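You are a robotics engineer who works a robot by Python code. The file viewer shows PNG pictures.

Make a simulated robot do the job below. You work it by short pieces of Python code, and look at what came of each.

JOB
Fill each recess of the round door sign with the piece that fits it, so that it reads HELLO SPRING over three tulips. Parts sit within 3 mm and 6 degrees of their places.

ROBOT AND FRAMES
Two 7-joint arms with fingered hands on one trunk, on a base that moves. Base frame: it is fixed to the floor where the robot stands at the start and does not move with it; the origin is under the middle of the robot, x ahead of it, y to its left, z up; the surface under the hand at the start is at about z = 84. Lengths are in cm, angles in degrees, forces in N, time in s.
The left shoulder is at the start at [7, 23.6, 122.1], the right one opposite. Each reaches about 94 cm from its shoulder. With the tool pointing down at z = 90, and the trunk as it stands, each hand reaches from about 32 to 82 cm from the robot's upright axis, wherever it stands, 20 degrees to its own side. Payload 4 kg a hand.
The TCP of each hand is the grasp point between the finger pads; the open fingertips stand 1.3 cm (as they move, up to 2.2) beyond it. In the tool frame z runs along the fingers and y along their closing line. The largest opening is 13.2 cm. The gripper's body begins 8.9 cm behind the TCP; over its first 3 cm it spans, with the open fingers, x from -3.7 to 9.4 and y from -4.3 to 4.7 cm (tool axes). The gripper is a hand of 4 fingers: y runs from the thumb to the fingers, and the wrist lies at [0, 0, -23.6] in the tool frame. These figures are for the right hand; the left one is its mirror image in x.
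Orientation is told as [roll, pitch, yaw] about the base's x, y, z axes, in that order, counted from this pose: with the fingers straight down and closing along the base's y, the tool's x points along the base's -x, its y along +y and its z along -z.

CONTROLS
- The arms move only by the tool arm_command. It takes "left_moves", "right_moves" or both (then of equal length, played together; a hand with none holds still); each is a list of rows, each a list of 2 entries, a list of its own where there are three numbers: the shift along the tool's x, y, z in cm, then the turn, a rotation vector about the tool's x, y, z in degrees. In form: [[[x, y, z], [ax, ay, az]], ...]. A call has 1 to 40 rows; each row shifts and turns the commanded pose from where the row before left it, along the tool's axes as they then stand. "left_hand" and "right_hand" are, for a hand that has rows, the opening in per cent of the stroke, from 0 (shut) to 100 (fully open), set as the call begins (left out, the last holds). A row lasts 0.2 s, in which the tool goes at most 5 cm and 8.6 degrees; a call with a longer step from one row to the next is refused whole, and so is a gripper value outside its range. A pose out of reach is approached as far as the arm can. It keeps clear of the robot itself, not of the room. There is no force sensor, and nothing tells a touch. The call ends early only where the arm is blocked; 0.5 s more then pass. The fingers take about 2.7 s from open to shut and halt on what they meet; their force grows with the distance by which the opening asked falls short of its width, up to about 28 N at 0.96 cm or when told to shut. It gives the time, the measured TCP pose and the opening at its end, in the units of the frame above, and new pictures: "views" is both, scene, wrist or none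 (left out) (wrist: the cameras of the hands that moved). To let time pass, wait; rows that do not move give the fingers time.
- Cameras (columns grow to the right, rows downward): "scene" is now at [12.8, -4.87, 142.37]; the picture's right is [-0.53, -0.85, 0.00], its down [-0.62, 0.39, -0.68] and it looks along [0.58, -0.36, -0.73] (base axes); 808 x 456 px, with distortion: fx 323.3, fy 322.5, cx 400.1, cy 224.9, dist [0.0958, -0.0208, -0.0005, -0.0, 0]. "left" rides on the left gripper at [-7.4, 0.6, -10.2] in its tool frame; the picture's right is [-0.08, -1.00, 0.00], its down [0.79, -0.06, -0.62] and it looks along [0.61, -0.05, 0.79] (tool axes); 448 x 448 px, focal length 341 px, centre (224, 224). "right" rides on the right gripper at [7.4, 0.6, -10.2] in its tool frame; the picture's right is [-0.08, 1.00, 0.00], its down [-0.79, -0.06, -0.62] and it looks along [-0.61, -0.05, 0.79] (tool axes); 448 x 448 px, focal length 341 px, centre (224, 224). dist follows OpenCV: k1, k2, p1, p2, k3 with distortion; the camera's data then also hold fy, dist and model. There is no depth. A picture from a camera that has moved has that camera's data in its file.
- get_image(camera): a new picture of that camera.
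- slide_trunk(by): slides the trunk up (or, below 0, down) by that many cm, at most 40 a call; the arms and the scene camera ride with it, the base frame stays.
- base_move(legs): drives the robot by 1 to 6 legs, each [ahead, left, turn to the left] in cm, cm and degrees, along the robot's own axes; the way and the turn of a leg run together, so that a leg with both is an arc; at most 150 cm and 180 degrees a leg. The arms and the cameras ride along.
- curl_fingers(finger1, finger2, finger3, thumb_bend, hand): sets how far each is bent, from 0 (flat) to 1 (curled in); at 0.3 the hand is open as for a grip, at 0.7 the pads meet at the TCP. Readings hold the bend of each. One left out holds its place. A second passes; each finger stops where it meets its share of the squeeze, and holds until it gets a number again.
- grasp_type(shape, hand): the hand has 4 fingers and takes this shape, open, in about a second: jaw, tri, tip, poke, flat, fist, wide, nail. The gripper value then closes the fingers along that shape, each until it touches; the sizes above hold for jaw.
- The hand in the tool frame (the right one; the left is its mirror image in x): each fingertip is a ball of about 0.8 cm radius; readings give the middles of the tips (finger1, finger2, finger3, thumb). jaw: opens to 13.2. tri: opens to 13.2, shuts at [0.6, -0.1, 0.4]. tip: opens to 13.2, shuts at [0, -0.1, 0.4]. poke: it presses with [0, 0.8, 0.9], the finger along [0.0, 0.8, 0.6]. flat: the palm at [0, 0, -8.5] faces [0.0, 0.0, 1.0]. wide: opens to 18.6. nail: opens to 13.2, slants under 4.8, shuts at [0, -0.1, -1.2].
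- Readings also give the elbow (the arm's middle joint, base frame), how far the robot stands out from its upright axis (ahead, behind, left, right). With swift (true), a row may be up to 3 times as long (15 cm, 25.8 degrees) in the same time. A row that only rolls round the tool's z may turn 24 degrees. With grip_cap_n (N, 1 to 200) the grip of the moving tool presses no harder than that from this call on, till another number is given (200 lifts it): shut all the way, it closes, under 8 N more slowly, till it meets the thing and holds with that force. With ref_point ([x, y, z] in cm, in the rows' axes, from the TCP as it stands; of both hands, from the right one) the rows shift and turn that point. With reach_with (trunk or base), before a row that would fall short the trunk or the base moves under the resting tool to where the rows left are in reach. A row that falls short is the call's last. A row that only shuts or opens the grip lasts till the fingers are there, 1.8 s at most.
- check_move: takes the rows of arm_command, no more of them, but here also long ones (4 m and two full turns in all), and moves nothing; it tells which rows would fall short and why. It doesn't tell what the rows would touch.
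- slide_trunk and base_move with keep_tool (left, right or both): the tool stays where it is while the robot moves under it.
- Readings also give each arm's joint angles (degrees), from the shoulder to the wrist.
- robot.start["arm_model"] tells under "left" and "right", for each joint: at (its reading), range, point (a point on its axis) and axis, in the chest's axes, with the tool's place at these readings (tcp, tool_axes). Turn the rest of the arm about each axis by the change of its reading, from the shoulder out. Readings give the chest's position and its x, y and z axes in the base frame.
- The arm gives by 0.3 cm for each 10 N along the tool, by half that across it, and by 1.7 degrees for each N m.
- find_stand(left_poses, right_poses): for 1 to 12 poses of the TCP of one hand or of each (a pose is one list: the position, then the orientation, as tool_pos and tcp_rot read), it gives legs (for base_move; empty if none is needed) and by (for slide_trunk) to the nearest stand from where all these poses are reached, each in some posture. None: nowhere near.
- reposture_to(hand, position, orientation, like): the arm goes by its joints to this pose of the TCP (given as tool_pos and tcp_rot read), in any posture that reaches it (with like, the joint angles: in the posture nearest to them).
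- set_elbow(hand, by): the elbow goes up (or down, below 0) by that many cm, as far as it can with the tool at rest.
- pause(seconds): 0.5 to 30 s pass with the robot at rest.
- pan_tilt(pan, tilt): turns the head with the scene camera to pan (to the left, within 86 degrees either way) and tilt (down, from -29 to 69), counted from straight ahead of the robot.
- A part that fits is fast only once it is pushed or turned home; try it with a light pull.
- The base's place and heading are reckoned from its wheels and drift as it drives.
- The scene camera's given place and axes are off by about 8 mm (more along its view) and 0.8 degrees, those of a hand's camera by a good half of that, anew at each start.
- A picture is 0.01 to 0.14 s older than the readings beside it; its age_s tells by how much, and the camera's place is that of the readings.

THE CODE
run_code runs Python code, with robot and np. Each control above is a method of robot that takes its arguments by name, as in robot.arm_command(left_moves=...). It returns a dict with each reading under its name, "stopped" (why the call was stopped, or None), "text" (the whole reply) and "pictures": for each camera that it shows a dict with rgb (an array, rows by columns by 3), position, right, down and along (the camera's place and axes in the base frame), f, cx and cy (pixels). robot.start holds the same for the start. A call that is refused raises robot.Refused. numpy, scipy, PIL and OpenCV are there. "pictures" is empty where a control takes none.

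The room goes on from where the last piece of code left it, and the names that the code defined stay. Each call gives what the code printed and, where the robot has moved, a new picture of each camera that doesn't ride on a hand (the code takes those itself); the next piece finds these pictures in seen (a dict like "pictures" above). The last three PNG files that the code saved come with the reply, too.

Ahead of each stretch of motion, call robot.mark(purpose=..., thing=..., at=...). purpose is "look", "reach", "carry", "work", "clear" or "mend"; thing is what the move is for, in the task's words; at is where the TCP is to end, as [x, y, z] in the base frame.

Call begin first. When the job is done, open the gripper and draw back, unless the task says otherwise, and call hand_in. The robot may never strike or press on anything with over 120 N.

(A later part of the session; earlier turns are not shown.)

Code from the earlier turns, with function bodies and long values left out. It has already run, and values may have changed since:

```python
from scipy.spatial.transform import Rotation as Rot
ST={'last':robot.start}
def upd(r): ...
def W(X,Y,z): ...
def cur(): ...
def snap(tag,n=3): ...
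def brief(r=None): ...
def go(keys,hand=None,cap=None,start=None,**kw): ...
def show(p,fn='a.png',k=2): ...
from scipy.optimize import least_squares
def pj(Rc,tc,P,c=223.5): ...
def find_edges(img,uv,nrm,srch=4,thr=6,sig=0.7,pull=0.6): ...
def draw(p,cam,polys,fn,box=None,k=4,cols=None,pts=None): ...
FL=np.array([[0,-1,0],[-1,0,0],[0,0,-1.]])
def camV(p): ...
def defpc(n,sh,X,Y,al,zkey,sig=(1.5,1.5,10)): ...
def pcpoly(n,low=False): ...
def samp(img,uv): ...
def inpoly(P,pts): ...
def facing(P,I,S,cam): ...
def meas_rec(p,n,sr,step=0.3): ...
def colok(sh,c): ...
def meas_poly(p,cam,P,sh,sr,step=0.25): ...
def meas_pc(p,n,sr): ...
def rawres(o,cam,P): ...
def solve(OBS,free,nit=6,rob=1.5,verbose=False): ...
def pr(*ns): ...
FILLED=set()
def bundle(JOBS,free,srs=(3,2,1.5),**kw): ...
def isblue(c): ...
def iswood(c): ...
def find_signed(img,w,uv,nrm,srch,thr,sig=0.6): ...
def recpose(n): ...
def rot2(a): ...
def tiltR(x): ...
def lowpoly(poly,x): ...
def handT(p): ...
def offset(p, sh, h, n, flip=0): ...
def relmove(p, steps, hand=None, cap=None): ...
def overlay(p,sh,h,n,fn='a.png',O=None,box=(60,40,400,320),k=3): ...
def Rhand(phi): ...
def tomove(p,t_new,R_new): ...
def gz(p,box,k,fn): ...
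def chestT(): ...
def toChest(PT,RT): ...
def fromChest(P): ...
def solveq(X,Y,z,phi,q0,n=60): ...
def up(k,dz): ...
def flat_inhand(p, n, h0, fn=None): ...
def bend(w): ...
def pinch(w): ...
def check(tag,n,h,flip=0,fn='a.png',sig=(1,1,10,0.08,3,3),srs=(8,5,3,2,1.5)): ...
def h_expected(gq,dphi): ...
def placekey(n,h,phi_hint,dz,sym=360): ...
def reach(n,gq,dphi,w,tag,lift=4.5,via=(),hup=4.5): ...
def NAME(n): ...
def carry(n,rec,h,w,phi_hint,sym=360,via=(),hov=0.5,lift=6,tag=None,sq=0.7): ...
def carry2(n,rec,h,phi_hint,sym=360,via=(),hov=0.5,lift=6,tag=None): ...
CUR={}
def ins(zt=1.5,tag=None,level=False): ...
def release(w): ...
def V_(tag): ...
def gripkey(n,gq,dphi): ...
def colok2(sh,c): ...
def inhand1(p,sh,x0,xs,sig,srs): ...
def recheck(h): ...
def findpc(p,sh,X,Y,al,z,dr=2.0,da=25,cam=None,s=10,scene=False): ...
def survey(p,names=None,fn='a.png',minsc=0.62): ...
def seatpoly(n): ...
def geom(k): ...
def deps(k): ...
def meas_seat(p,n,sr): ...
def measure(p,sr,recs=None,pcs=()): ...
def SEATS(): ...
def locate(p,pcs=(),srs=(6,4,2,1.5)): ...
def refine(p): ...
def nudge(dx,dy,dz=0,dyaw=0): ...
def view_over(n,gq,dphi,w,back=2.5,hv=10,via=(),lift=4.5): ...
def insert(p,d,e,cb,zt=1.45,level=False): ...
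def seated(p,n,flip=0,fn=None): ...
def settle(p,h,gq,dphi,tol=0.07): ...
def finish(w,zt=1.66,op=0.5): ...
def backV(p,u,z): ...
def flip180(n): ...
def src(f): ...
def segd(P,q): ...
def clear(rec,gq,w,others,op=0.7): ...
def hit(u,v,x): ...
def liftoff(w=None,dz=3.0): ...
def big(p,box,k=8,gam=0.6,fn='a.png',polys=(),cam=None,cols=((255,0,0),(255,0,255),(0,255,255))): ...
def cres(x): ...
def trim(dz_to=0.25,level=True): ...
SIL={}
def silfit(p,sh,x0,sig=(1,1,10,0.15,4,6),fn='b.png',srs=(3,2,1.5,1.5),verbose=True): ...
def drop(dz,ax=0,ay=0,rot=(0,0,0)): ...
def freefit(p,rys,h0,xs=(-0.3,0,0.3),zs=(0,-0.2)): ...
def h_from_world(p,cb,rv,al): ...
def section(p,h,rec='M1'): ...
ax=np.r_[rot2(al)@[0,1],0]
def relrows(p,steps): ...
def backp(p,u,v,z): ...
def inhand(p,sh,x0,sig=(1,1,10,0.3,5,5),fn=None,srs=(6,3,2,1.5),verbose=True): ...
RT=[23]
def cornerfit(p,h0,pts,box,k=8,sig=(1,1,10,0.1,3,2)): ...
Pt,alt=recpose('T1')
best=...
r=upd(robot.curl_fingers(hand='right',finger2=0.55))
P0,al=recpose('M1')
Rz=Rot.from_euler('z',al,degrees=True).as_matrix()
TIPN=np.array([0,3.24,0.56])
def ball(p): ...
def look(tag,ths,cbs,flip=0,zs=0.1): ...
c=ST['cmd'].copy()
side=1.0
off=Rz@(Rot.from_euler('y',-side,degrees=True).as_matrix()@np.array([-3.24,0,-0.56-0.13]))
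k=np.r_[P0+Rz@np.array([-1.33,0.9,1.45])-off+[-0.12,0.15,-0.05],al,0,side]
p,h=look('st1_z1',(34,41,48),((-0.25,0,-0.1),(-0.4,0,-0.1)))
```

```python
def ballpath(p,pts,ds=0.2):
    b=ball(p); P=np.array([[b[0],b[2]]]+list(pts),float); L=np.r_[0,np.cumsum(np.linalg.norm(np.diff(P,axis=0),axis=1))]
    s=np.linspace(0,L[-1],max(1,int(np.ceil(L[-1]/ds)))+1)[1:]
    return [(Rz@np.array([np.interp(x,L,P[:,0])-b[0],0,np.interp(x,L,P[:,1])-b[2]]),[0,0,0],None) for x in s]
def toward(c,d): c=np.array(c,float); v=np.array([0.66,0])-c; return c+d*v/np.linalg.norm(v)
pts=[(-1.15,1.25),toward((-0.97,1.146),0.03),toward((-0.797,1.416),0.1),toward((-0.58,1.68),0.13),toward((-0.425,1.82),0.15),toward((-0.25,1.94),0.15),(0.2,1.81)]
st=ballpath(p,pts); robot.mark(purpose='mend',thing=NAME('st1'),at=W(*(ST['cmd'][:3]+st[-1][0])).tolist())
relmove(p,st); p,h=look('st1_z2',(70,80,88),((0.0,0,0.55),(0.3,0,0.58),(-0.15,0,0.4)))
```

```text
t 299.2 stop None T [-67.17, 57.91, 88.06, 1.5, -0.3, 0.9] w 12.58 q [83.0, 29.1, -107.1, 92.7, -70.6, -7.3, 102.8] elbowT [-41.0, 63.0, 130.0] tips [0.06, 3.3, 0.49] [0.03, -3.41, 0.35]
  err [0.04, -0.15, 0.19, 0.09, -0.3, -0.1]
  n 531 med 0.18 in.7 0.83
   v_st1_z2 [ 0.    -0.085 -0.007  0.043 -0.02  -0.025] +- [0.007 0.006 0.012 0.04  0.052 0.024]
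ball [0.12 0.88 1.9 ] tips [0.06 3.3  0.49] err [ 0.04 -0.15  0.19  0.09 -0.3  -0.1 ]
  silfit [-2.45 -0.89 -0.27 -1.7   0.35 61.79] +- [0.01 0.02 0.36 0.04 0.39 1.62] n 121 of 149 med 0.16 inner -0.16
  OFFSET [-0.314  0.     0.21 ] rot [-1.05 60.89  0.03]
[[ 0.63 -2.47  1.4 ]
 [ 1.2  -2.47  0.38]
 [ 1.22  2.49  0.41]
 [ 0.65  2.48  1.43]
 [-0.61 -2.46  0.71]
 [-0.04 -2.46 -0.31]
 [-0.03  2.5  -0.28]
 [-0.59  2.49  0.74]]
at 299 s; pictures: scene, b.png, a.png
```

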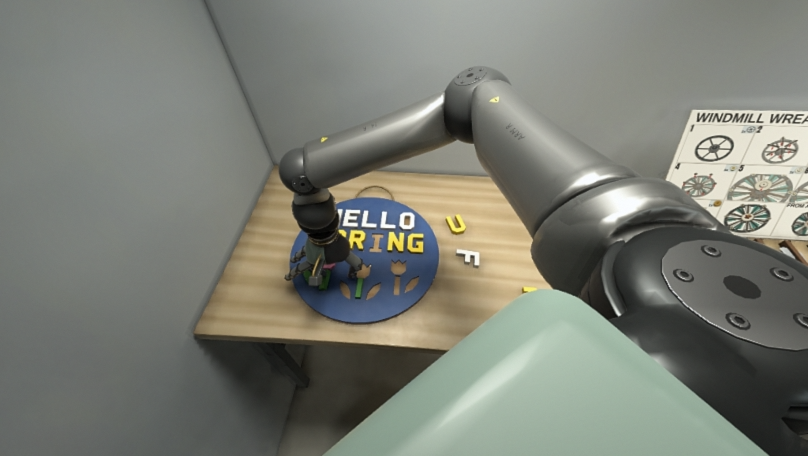

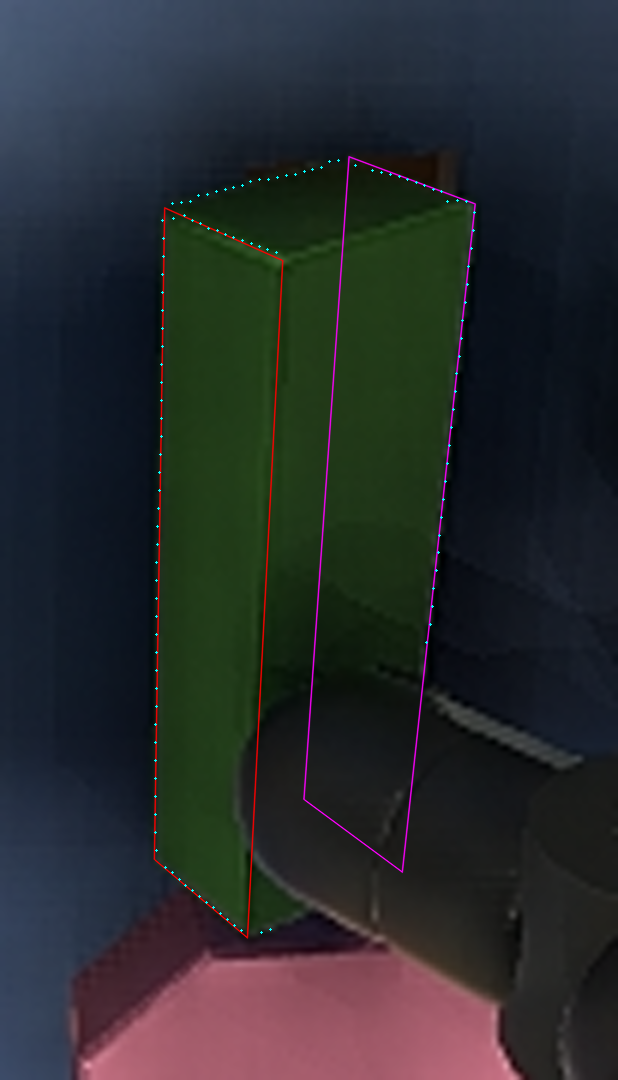

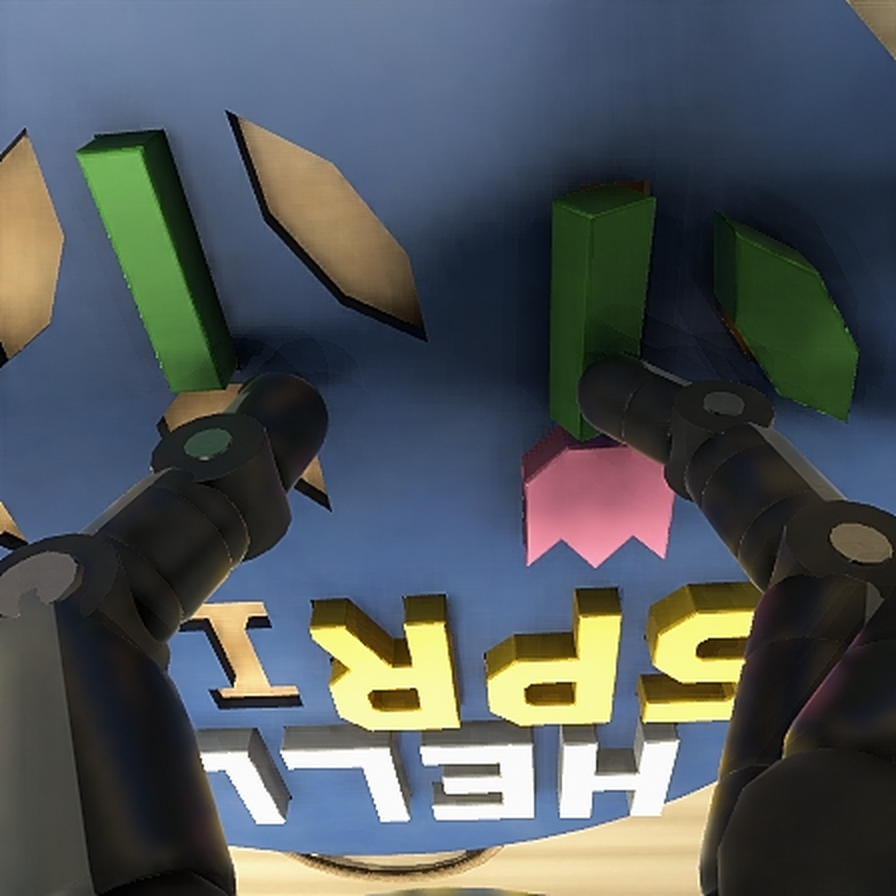

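```python
st=ballpath(p,[(-0.05,2.05),(-0.5,1.85),(-0.95,1.42)],ds=0.3); robot.mark(purpose='mend',thing=NAME('st1'),at=W(*(ST['cmd'][:3]+st[-1][0])).tolist())
relmove(p,st); p,h=look('st1_z3',(42,50,58),((-0.3,0,0.0),(-0.3,0,-0.1),(-0.45,0,0.0)))
```

```text
t 300.5 stop None T [-68.04, 57.83, 87.62, 1.5, -0.3, 1.0] w 12.58 q [82.4, 27.3, -107.0, 90.3, -70.4, -7.0, 102.3] elbowT [-42.0, 63.0, 129.0] tips [0.06, 3.3, 0.49] [0.03, -3.41, 0.35]
  err [0.24, -0.21, 0.23, 0.09, -0.3, -0.0]
  n 474 med 0.18 in.7 0.81
   v_st1_z3 [-0.032 -0.067  0.001 -0.083 -0.001  0.032] +- [0.007 0.008 0.014 0.043 0.058 0.027]
ball [-0.86  0.81  1.4 ] tips [0.06 3.3  0.49] err [ 0.24 -0.21  0.23  0.09 -0.3  -0.  ]
  silfit [-1.66 -0.8   0.37 -1.21  0.44 50.45] +- [0.01 0.02 0.27 0.04 0.37 1.35] n 132 of 150 med 0.14 inner 0.28
  OFFSET [-0.348  0.019 -0.026] rot [-0.43 49.44  0.53]
[[ 0.35 -2.46  1.31]
 [ 1.11 -2.44  0.42]
 [ 1.1   2.51  0.5 ]
 [ 0.34  2.49  1.39]
 [-0.73 -2.45  0.38]
 [ 0.03 -2.43 -0.5 ]
 [ 0.02  2.52 -0.42]
 [-0.74  2.51  0.46]]
at 301 s; pictures: scene, b.png, a.png
```

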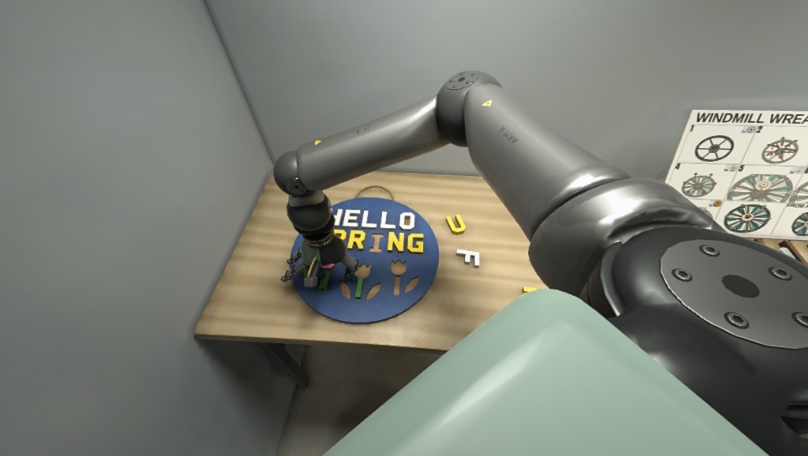

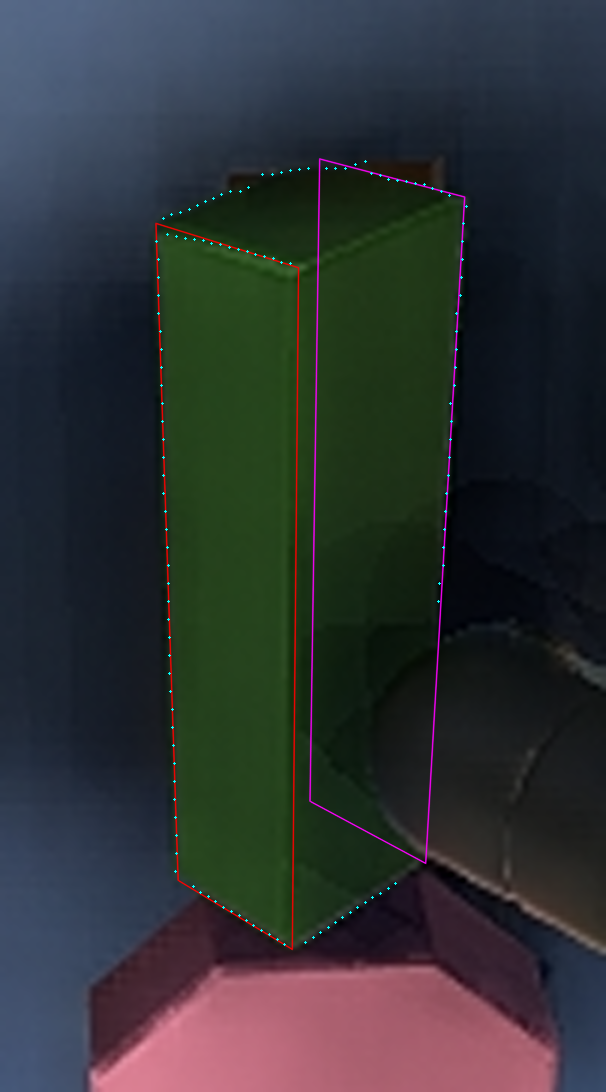

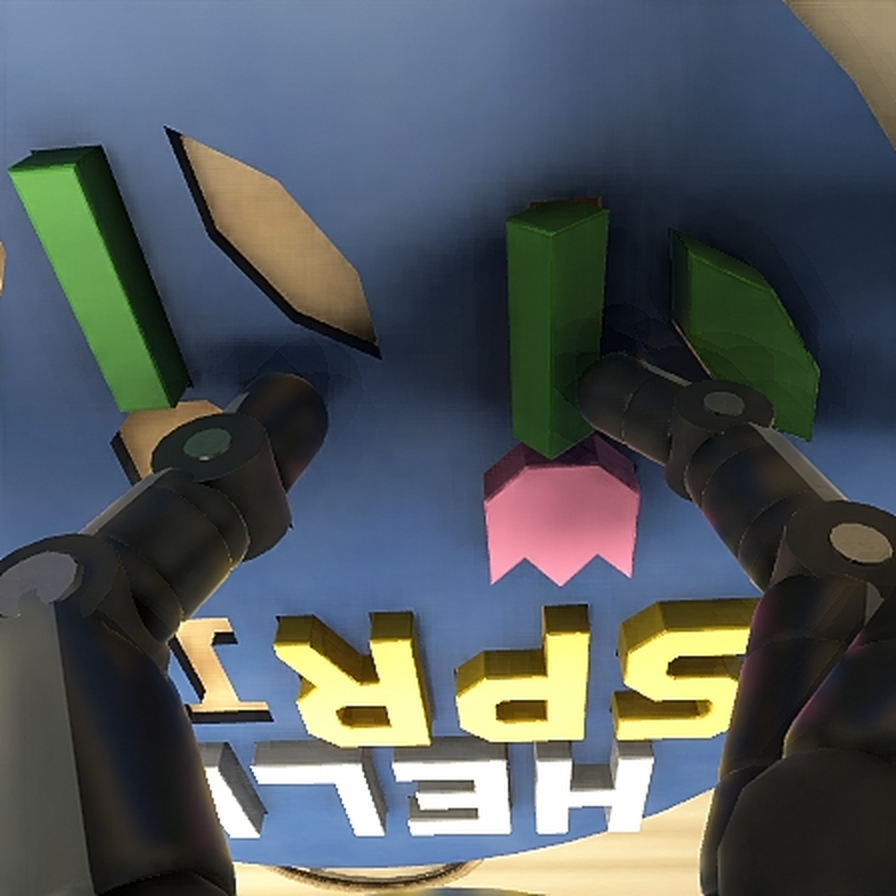

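```python
def toward(c,d,rim=0.58): c=np.array(c,float); v=np.array([rim,0])-c; return c+d*v/np.linalg.norm(v)+[0.08,0]
pts=[(-0.98,1.33),toward((-0.943,1.223),0.1),toward((-0.943,1.223),0.22),toward((-0.793,1.444),0.27),toward((-0.617,1.66),0.27),toward((-0.486,1.783),0.27),toward((-0.33,1.893),0.27),(0.28,1.66)]
st=ballpath(p,pts,ds=0.17); robot.mark(purpose='mend',thing=NAME('st1'),at=W(*(ST['cmd'][:3]+st[-1][0])).tolist())
relmove(p,st); p,h=look('st1_z4',(60,70,80,88),((0.0,0,0.55),(0.3,0,0.58),(-0.2,0,0.35),(-0.3,0,0.2)))
```

```text
t 303.2 stop None T [-67.09, 57.88, 87.84, 1.5, -0.3, 0.8] w 12.58 q [84.4, 29.1, -108.7, 93.6, -69.7, -6.4, 103.7] elbowT [-42.0, 63.0, 130.0] tips [-0.03, 3.79, 0.68] [0.03, -3.41, 0.35]
  err [0.05, -0.19, 0.18, 0.09, -0.3, -0.2]
  n 541 med 0.17 in.7 0.8
   v_st1_z4 [ 0.036 -0.053 -0.056  0.067 -0.059  0.005] +- [0.006 0.006 0.011 0.037 0.051 0.023]
ball [0.24 0.8  1.65] tips [-0.03  3.79  0.68] err [ 0.05 -0.19  0.18  0.09 -0.3  -0.2 ]
  silfit [-1.75 -0.9  -3.02 -1.24  1.65 74.82] +- [0.01 0.02 0.53 0.05 0.44 1.31] n 117 of 148 med 0.19 inner -1.29
  OFFSET [ 0.377 -0.048  0.722] rot [-1.89 73.94 -2.29]
[[ 1.5  -2.54  1.74]
 [ 1.83 -2.57  0.62]
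 [ 1.97  2.38  0.5 ]
 [ 1.65  2.42  1.62]
 [ 0.14 -2.51  1.35]
 [ 0.46 -2.54  0.23]
 [ 0.61  2.41  0.11]
 [ 0.28  2.45  1.23]]
at 304 s; pictures: scene, b.png, a.png
```

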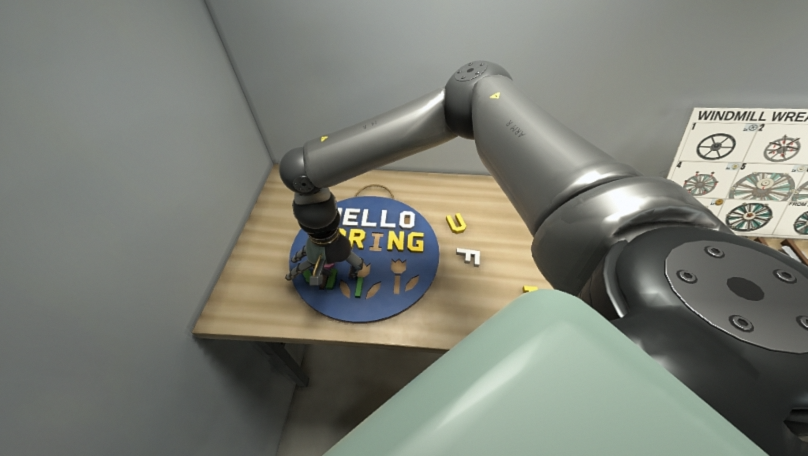

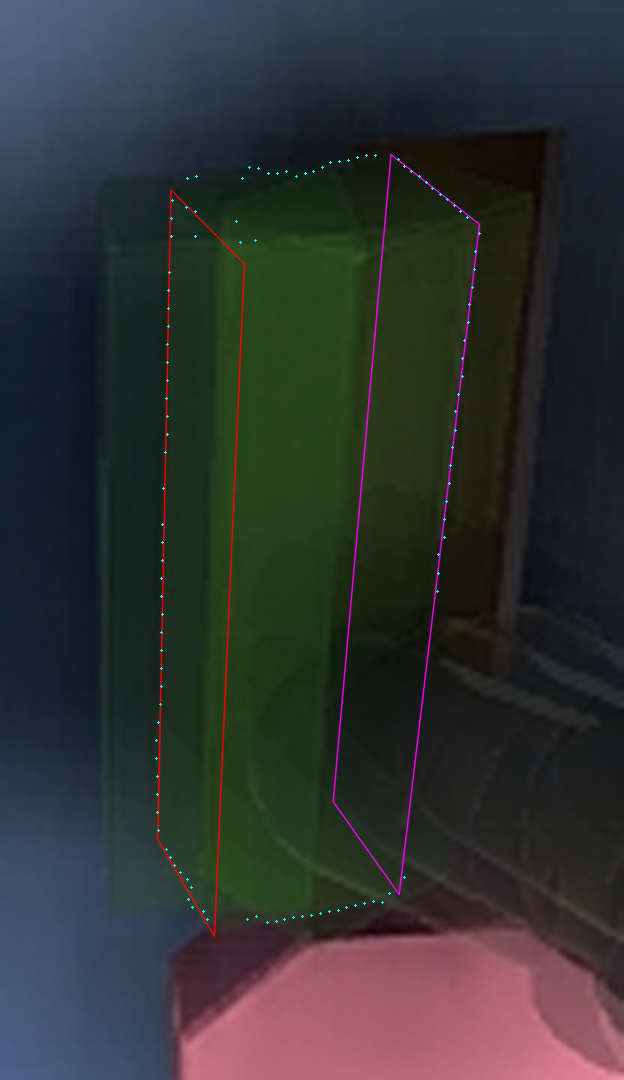

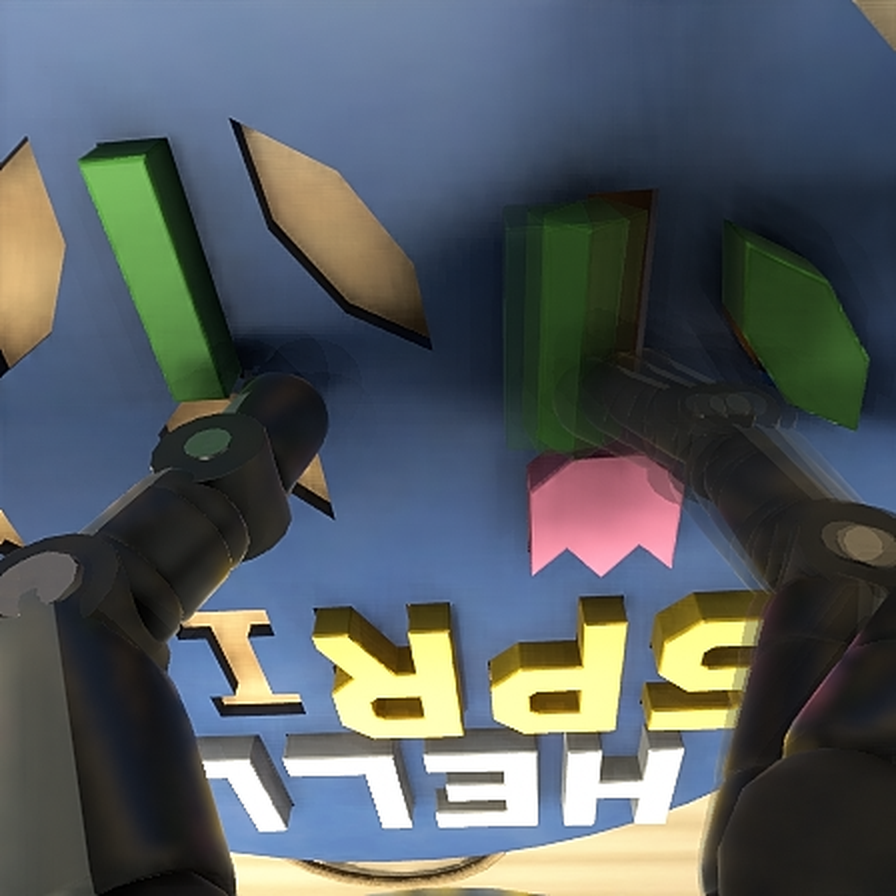

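```python
r=upd(robot.pause(seconds=0.5)); brief(r); print(r['right_bend'])
p,h=look('st1_z5',(70,80,89),((0.0,0,0.55),(0.3,0,0.58),(0.6,0,0.58),(0.9,0,0.58)))
```

```text
t 304.2 stop None T [-66.97, 57.83, 87.7, 1.5, -0.3, 0.9] w 12.58 q [84.4, 29.1, -108.8, 93.5, -69.7, -6.4, 103.6] elbowT [-42.0, 63.0, 130.0] tips [0.01, 3.36, 0.62] [0.03, -3.41, 0.35]
[0.0, 0.54, 0.0, 0.56]
  n 563 med 0.18 in.7 0.84
   v_st1_z5 [-0.028  0.055  0.037 -0.014 -0.037  0.023] +- [0.005 0.006 0.008 0.03  0.051 0.019]
ball [0.32 0.85 1.6 ] tips [0.01 3.36 0.62] err [ 0.17 -0.24  0.04  0.09 -0.3  -0.1 ]
  silfit [-0.74 -1.03 -7.35 -1.32  3.91 93.26] +- [0.01 0.03 0.77 0.05 0.28 0.9 ] n 124 of 134 med 0.3 inner None
  OFFSET [ 1.421 -0.083  1.071] rot [-4.15 92.37 -5.37]
[[ 2.77 -2.59  1.8 ]
 [ 2.72 -2.68  0.64]
 [ 2.9   2.26  0.24]
 [ 2.95  2.35  1.4 ]
 [ 1.35 -2.53  1.86]
 [ 1.3  -2.62  0.7 ]
 [ 1.48  2.31  0.3 ]
 [ 1.54  2.41  1.46]]
at 304 s; pictures: scene, b.png, a.png
```

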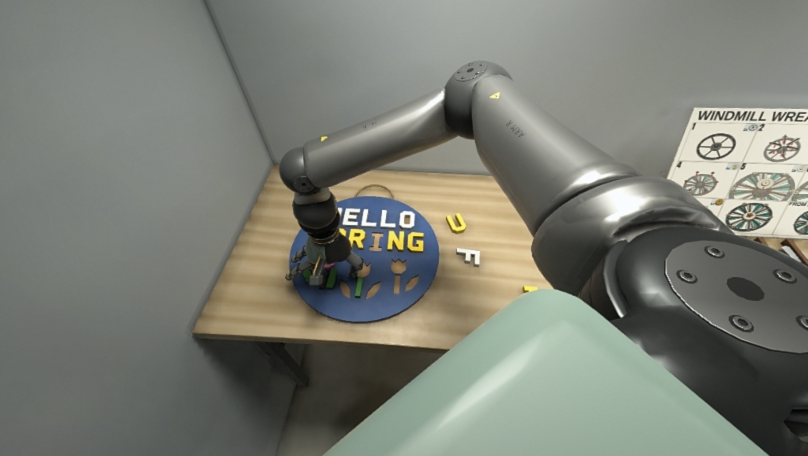

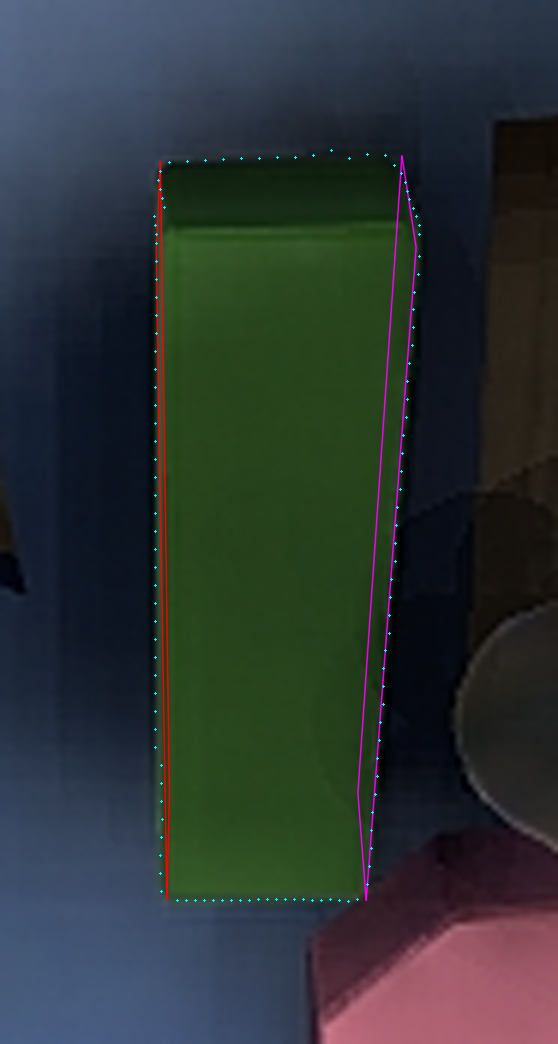

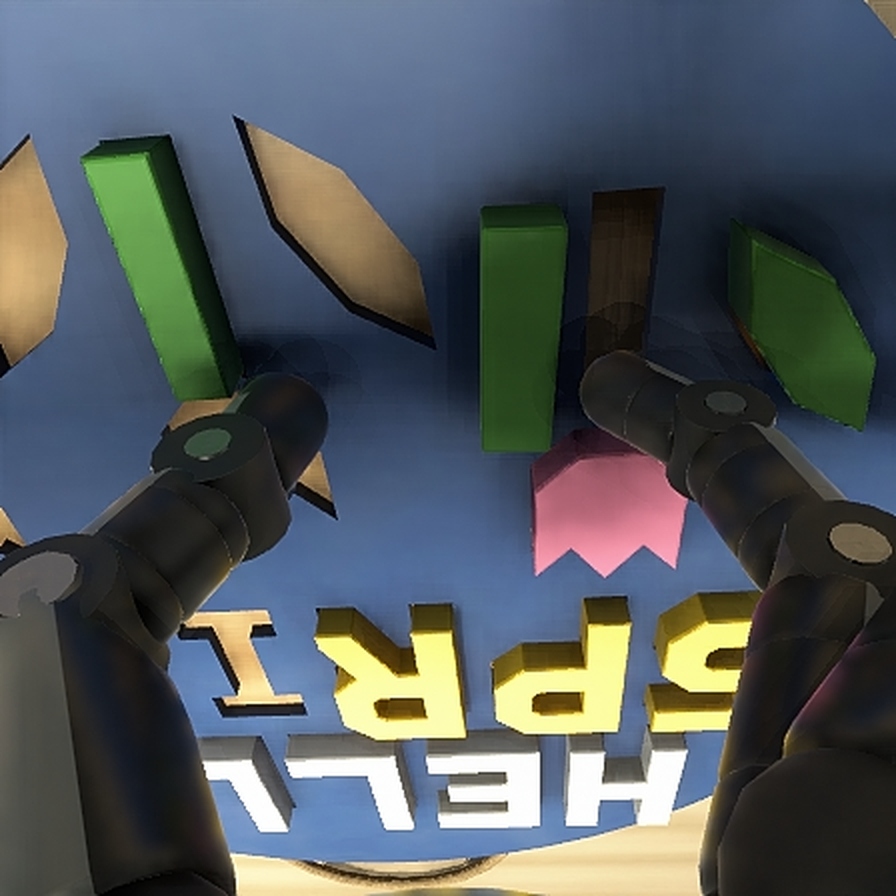

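```python
p=V_('st1_z5'); cam=camV(p); big(p,(230,90,300,240),k=8,gam=0.5,fn='a.png')
def boxpts(x):
    X,Y,a,w,hh,L=x; Q=np.array([[sx*w/2,sy*L/2,z] for z in (0,hh) for sy in (-1,1) for sx in (-1,1)])
    return Q@Rot.from_euler('z',a,degrees=True).as_matrix().T+[X,Y,0]
def boxfit(p,x0,fn='b.png',sig=(1,1,10,0.5,0.5,0.03)):
    from scipy.spatial import ConvexHull
    cam=camV(p); x0=np.array(x0,float); x=x0.copy(); img=p['f32']; V=lambda x: pj(*cam,boxpts(x)@Rz.T+P0)
    for sr in (6,4,2,1.5):
        u=V(x); hv=ConvexHull(u).vertices; c=u[hv].mean(0); E=[]
        cl=(cam[1]-P0)@Rz; inner=[]
        if cl[1]<x[1]-2.5: inner.append((4,5,1))
        if cl[1]>x[1]+2.5: inner.append((6,7,1))
        if cl[0]>x[0]+2.5: inner.append((5,7,1))
        if cl[0]<x[0]-2.5: inner.append((4,6,1))
        for a,b,i in [(a,b,0) for a,b in zip(hv,np.roll(hv,-1))]+inner:
            L=np.linalg.norm(u[b]-u[a]); t=(u[b]-u[a])/L; nr=np.array([t[1],-t[0]]); nr*=np.sign(nr@(u[4:].mean(0)-u[a]) if i else nr@(c-u[a]))
            for s in np.arange(2.0,L-1.9,2.0): E.append((a,b,*(u[a]+t*s),*nr,i))
        E=np.array(E); m,ok,g=find_edges(img,E[:,2:4],E[:,4:6],sr,2.5); nr=E[:,4:6]; inn=E[:,6]>0
        ci=samp(img,m+2*nr); co=samp(img,m-2*nr); ok&=colok2('stem',ci)&(inn|~(colok2('stem',co)&(co.sum(1)>0.8*ci.sum(1))))
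        A=E[ok,0].astype(int); B=E[ok,1].astype(int); M=m[ok]; N0=nr[ok]
        def raw(x):
            u=V(x); t=u[B]-u[A]; t/=np.linalg.norm(t,axis=1)[:,None]; nn=np.c_[t[:,1],-t[:,0]]; nn*=np.sign((nn*N0).sum(1))[:,None]; return ((M-u[A])*nn).sum(1)
        sol=least_squares(lambda x:np.r_[(lambda e:np.sign(e)*np.sqrt(np.log1p(e*e))*0.6)(raw(x)/0.5),(x-x0)/np.array(sig)],x,x_scale='jac'); x=sol.x
    print('box',x.round(3),'+-',np.sqrt(np.diag(np.linalg.inv(sol.jac.T@sol.jac))).round(3),len(M),np.median(np.abs(raw(x))).round(2))
    Q=boxpts(x)@Rz.T+P0; draw(p,cam,[Q[[0,1,3,2]],Q[[4,5,7,6]]],fn,k=6,pts=M,cols=[(255,0,255),(255,0,0)]); return x
x=boxfit(p,[2.1,0,-2,1.5,1.17,4.96],sig=(1,1,10,0.5,0.5,0.5))
```

```text
box [ 2.123  0.101 -2.982  1.514  1.13   5.048] +- [0.004 0.016 0.133 0.008 0.028 0.021] 174 0.11
at 304 s; pictures: a.png, b.png
```

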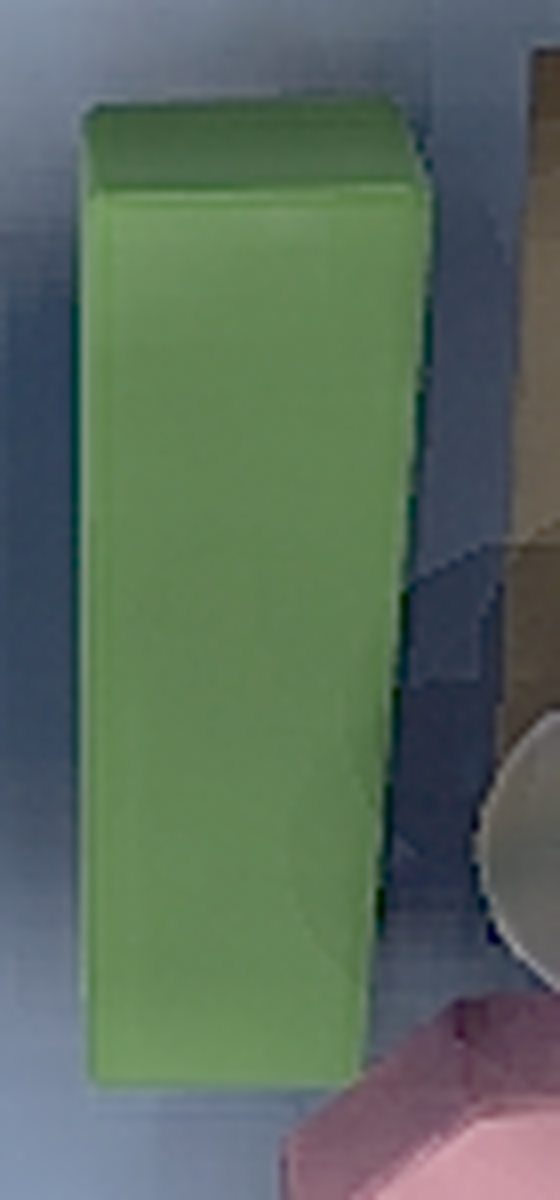

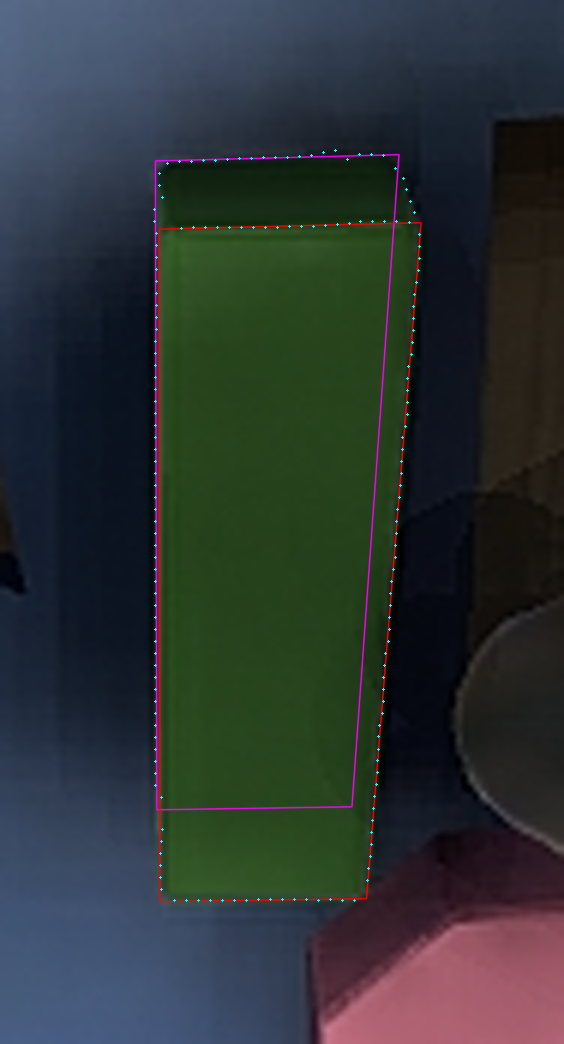

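```python
R,t=handT(p); tl=(t-P0)@Rz; print(tl)
tgt=np.array([2.12+0.04,0.85,1.66]); d=Rz@(tgt-tl)
robot.mark(purpose='mend',thing=NAME('st1'),at=W(*(P0+Rz@tgt)).tolist())
relmove(p,[(d*[0.4,0.4,0]+[0,0,0.2],[0,0.3,-1],None),(d*[1,1,0]+[0,0,0.2],[0,0.9,-3],None)])
q=snap('st1_y0'); locate(q); R,t=handT(q); d=Rz@(tgt-(t-P0)@Rz); print(d)
relmove(q,[(d*[1,1,0.1],[0,0,0],None),(d*[1,1,0.5],[0,0,0],None),(d,[0,0,0],None)],hand=2.7/13.2*100)
p=snap('st1_y1'); locate(p); print((handT(p)[1]-P0)@Rz); x=boxfit(p,x); show(p)
```

```text
[3.54826433 0.84629521 2.34572437]
t 305.1 stop None T [-68.37, 57.71, 88.01, -1.5, -0.2, 0.1] w 12.58 q [84.0, 27.8, -107.7, 91.7, -69.6, -6.1, 106.0] elbowT [-42.0, 63.0, 130.0] tips [0.01, 3.36, 0.62] [0.03, -3.41, 0.35]
  err [0.15, -0.33, 0.16, 0.1, -0.2, -0.01]
  n 534 med 0.2 in.7 0.81
   v_st1_y0 [-0.013 -0.038 -0.09  -0.036 -0.055 -0.004] +- [0.005 0.008 0.012 0.035 0.057 0.022]
[ 0.07371007  0.09340316 -0.87925501]
t 306.3 stop None T [-68.38, 57.81, 87.05, -1.5, -0.2, -0.0] w 2.69 q [83.1, 27.7, -108.1, 90.8, -68.8, -6.6, 105.2] elbowT [-43.0, 63.0, 129.0] tips [0.0, 2.15, 0.49] [-0.05, -2.37, 0.28]
  err [0.07, -0.32, 0.08, 0.1, -0.2, -0.11]
  n 477 med 0.22 in.7 0.8
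   v_st1_y1 [ 0.029  0.018 -0.034 -0.049 -0.032  0.105] +- [0.005 0.008 0.011 0.034 0.059 0.022]
[2.16772757 0.88632102 1.64993896]
box [ 2.12   0.102 -3.057  1.498  1.149  5.043] +- [0.004 0.013 0.121 0.007 0.022 0.017] 178 0.1
at 306 s; pictures: scene, b.png, a.png
```

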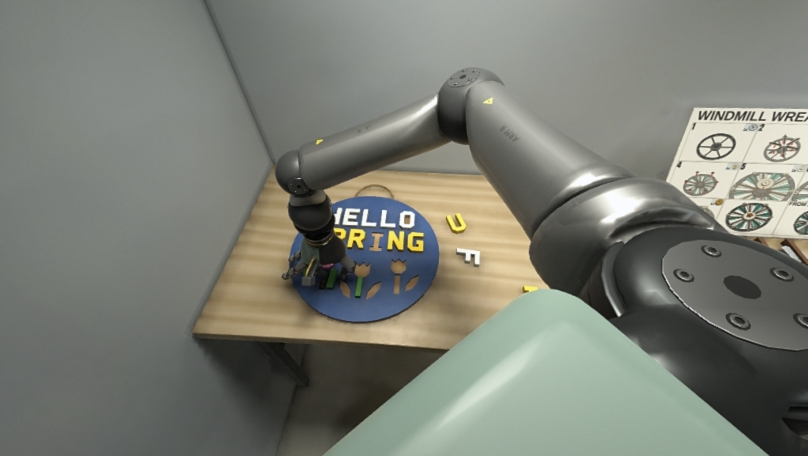

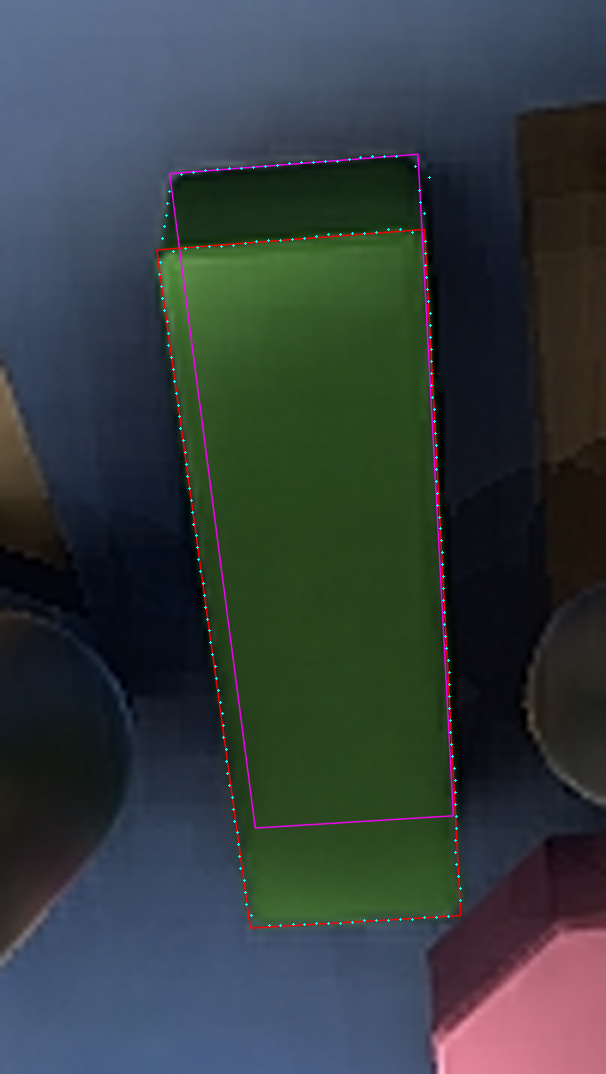

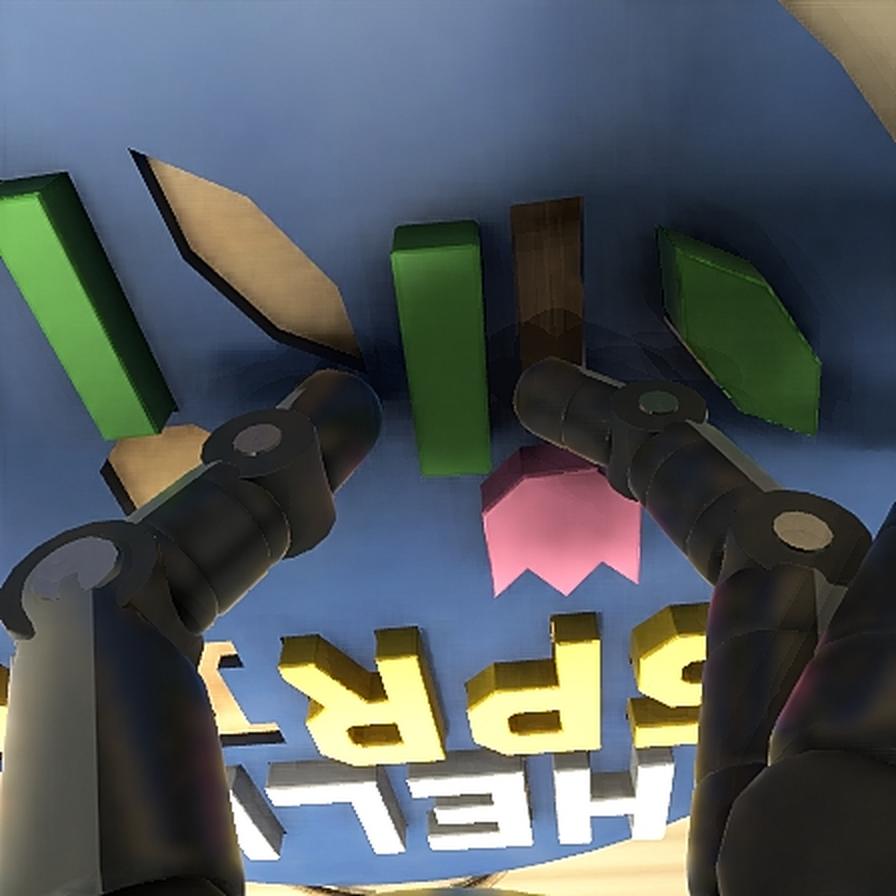

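```python
relmove(p,[([0,0,-0.08],[0,3,0],None)])
pinch(1.5-0.55); p=snap('st1_y2'); locate(p); tl=(handT(p)[1]-P0)@Rz; print(tl); x=boxfit(p,x,sig=(1,1,10,0.01,0.02,0.02))
pv=P0+Rz@np.array([x[0],x[1],0]); d=Rz@np.array([1.02-x[0],-x[1],0])
robot.mark(purpose='mend',thing=NAME('st1'),at=W(*(ST['cmd'][:3]+d)).tolist())
relmove(p,[(d*0.05+[0,0,0.15],[0,0,0],pv),(d*0.35+[0,0,0.22],[0,0,-x[2]*0.35],pv),(d*0.7+[0,0,0.22],[0,0,-x[2]*0.7],pv),(d+[0,0,0.18],[0,0,-x[2]],pv),(d+[0,0,0.08],[0,0,-x[2]],pv)])
p=snap('st1_y3'); locate(p); print((handT(p)[1]-P0)@Rz); x=boxfit(p,[1.02,0,0,1.5,1.16,5.03],sig=(1,1,10,0.01,0.3,0.02)); show(p)
```

```text
t 306.9 stop None T [-68.2, 57.87, 87.06, -1.6, -0.3, -2.9] w 2.61 q [82.7, 30.2, -107.6, 93.6, -66.3, -8.7, 104.9] elbowT [-41.0, 63.0, 129.0] tips [0.0, 2.15, 0.49] [0.01, -2.28, 0.39]
  err [0.25, -0.26, 0.17, 0.0, -0.37, -0.02]
pinch t 308.1 [0.01, 0.66, 0.01, 0.69] gap 1.03 [0.05 1.52 0.65] [-0.02 -1.27  0.49]
  n 430 med 0.23 in.7 0.77
   v_st1_y2 [-0.013 -0.067 -0.033 -0.044 -0.065  0.106] +- [0.005 0.008 0.012 0.035 0.062 0.022]
[2.17783932 0.89585991 1.71958819]
box [ 1.921  0.103 -2.964  1.498  1.142  5.049] +- [0.004 0.009 0.137 0.006 0.014 0.013] 162 0.13
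t 309.4 stop None T [-69.27, 57.88, 87.25, 1.3, -0.2, -2.6] w 10.53 q [82.9, 28.6, -107.6, 91.7, -66.5, -7.6, 102.1] elbowT [-42.0, 63.0, 129.0] tips [0.07, 1.41, 0.59] [0.01, -1.39, 0.54]
  err [0.12, -0.14, 0.27, -0.06, -0.27, 0.3]
  n 397 med 0.22 in.7 0.78
   v_st1_y3 [ 0.01  -0.025 -0.053 -0.018 -0.087  0.026] +- [0.007 0.008 0.014 0.041 0.073 0.027]
[1.26547332 0.86580161 1.76952966]
box [ 1.176  0.066 -0.218  1.497  1.155  5.049] +- [0.004 0.011 0.143 0.006 0.021 0.015] 160 0.17
at 309 s; pictures: scene, b.png, a.png
```

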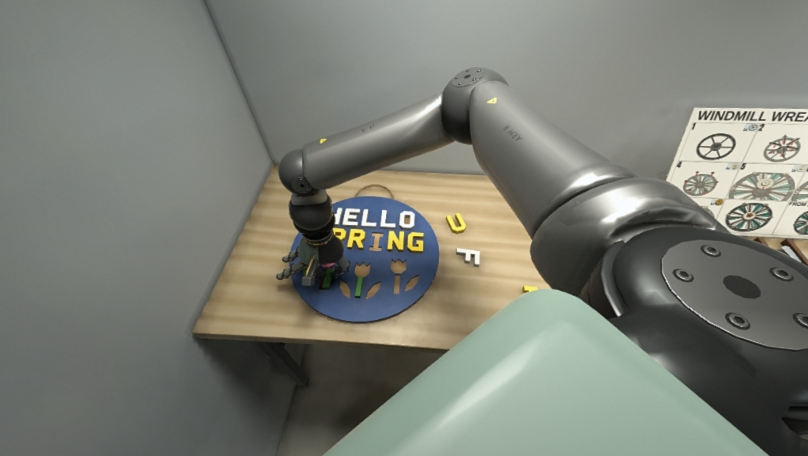

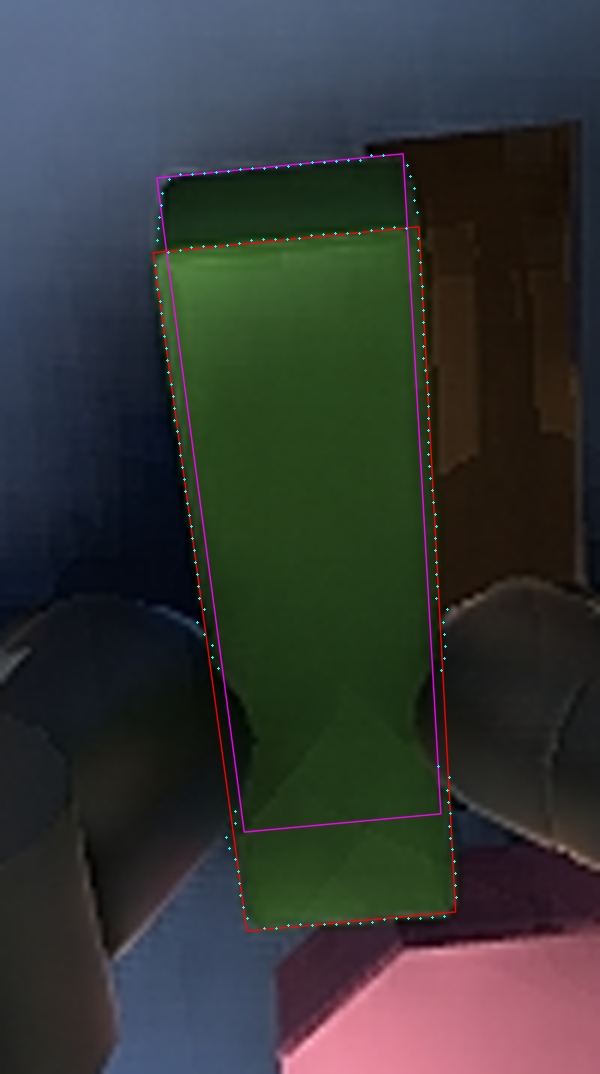

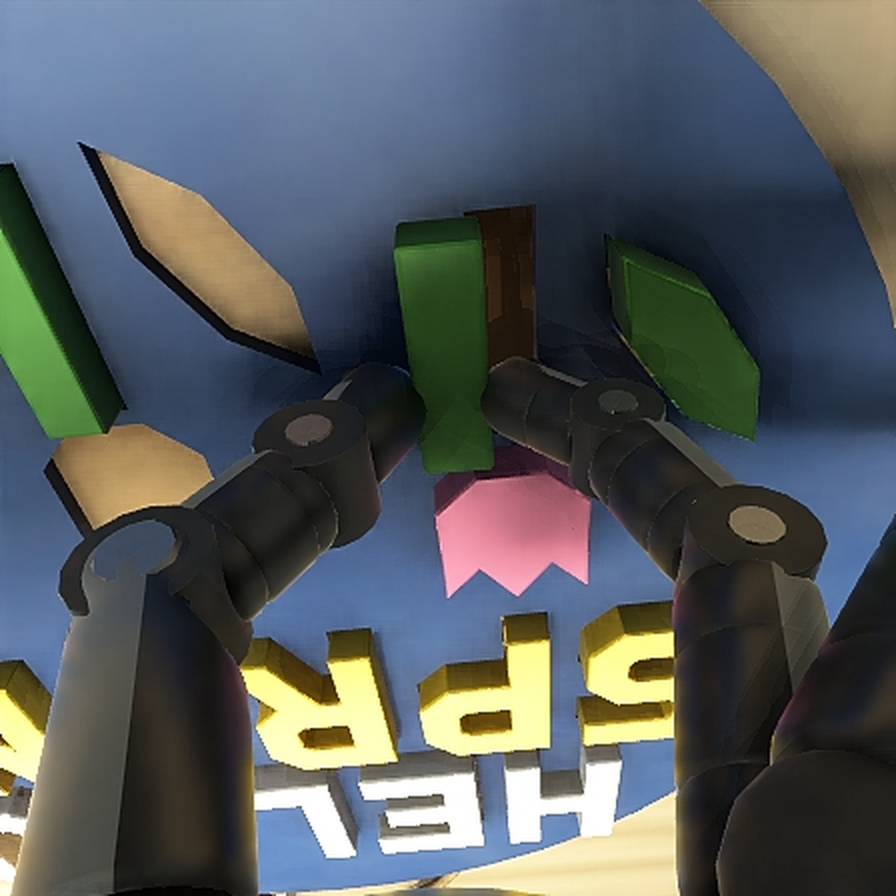

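```python
d=Rz@np.array([-0.17,-0.05,0]); relmove(p,[(d+[0,0,0.05],[0,0,0],None)])
pinch(2.4); p=snap('st1_y4'); locate(p); print((handT(p)[1]-P0)@Rz); x=boxfit(p,[1.02,0,0,1.5,1.16,5.03],sig=(1,1,10,0.01,0.3,0.02)); show(p)
```

```text
t 310.0 stop None T [-69.48, 57.69, 87.08, 1.3, -0.2, -2.6] w 10.51 q [82.9, 28.3, -107.5, 91.4, -66.6, -7.5, 102.2] elbowT [-42.0, 63.0, 129.0] tips [-0.11, 1.27, 0.65] [0.01, -1.39, 0.54]
  err [0.08, -0.27, 0.05, -0.06, -0.27, 0.3]
pinch t 311.3 [0.0, 0.62, 0.0, 0.61] gap 2.92 [0.03 2.19 0.52] [-0.01 -2.49  0.24]
  n 388 med 0.24 in.7 0.78
   v_st1_y4 [ 0.069  0.028  0.042  0.018 -0.122  0.04 ] +- [0.007 0.009 0.014 0.042 0.075 0.027]
[1.07063208 0.82158222 1.77282797]
box [ 1.052 -0.006 -0.608  1.493  1.148  5.036] +- [0.003 0.012 0.123 0.006 0.021 0.014] 178 0.11
at 311 s; pictures: scene, b.png, a.png
```

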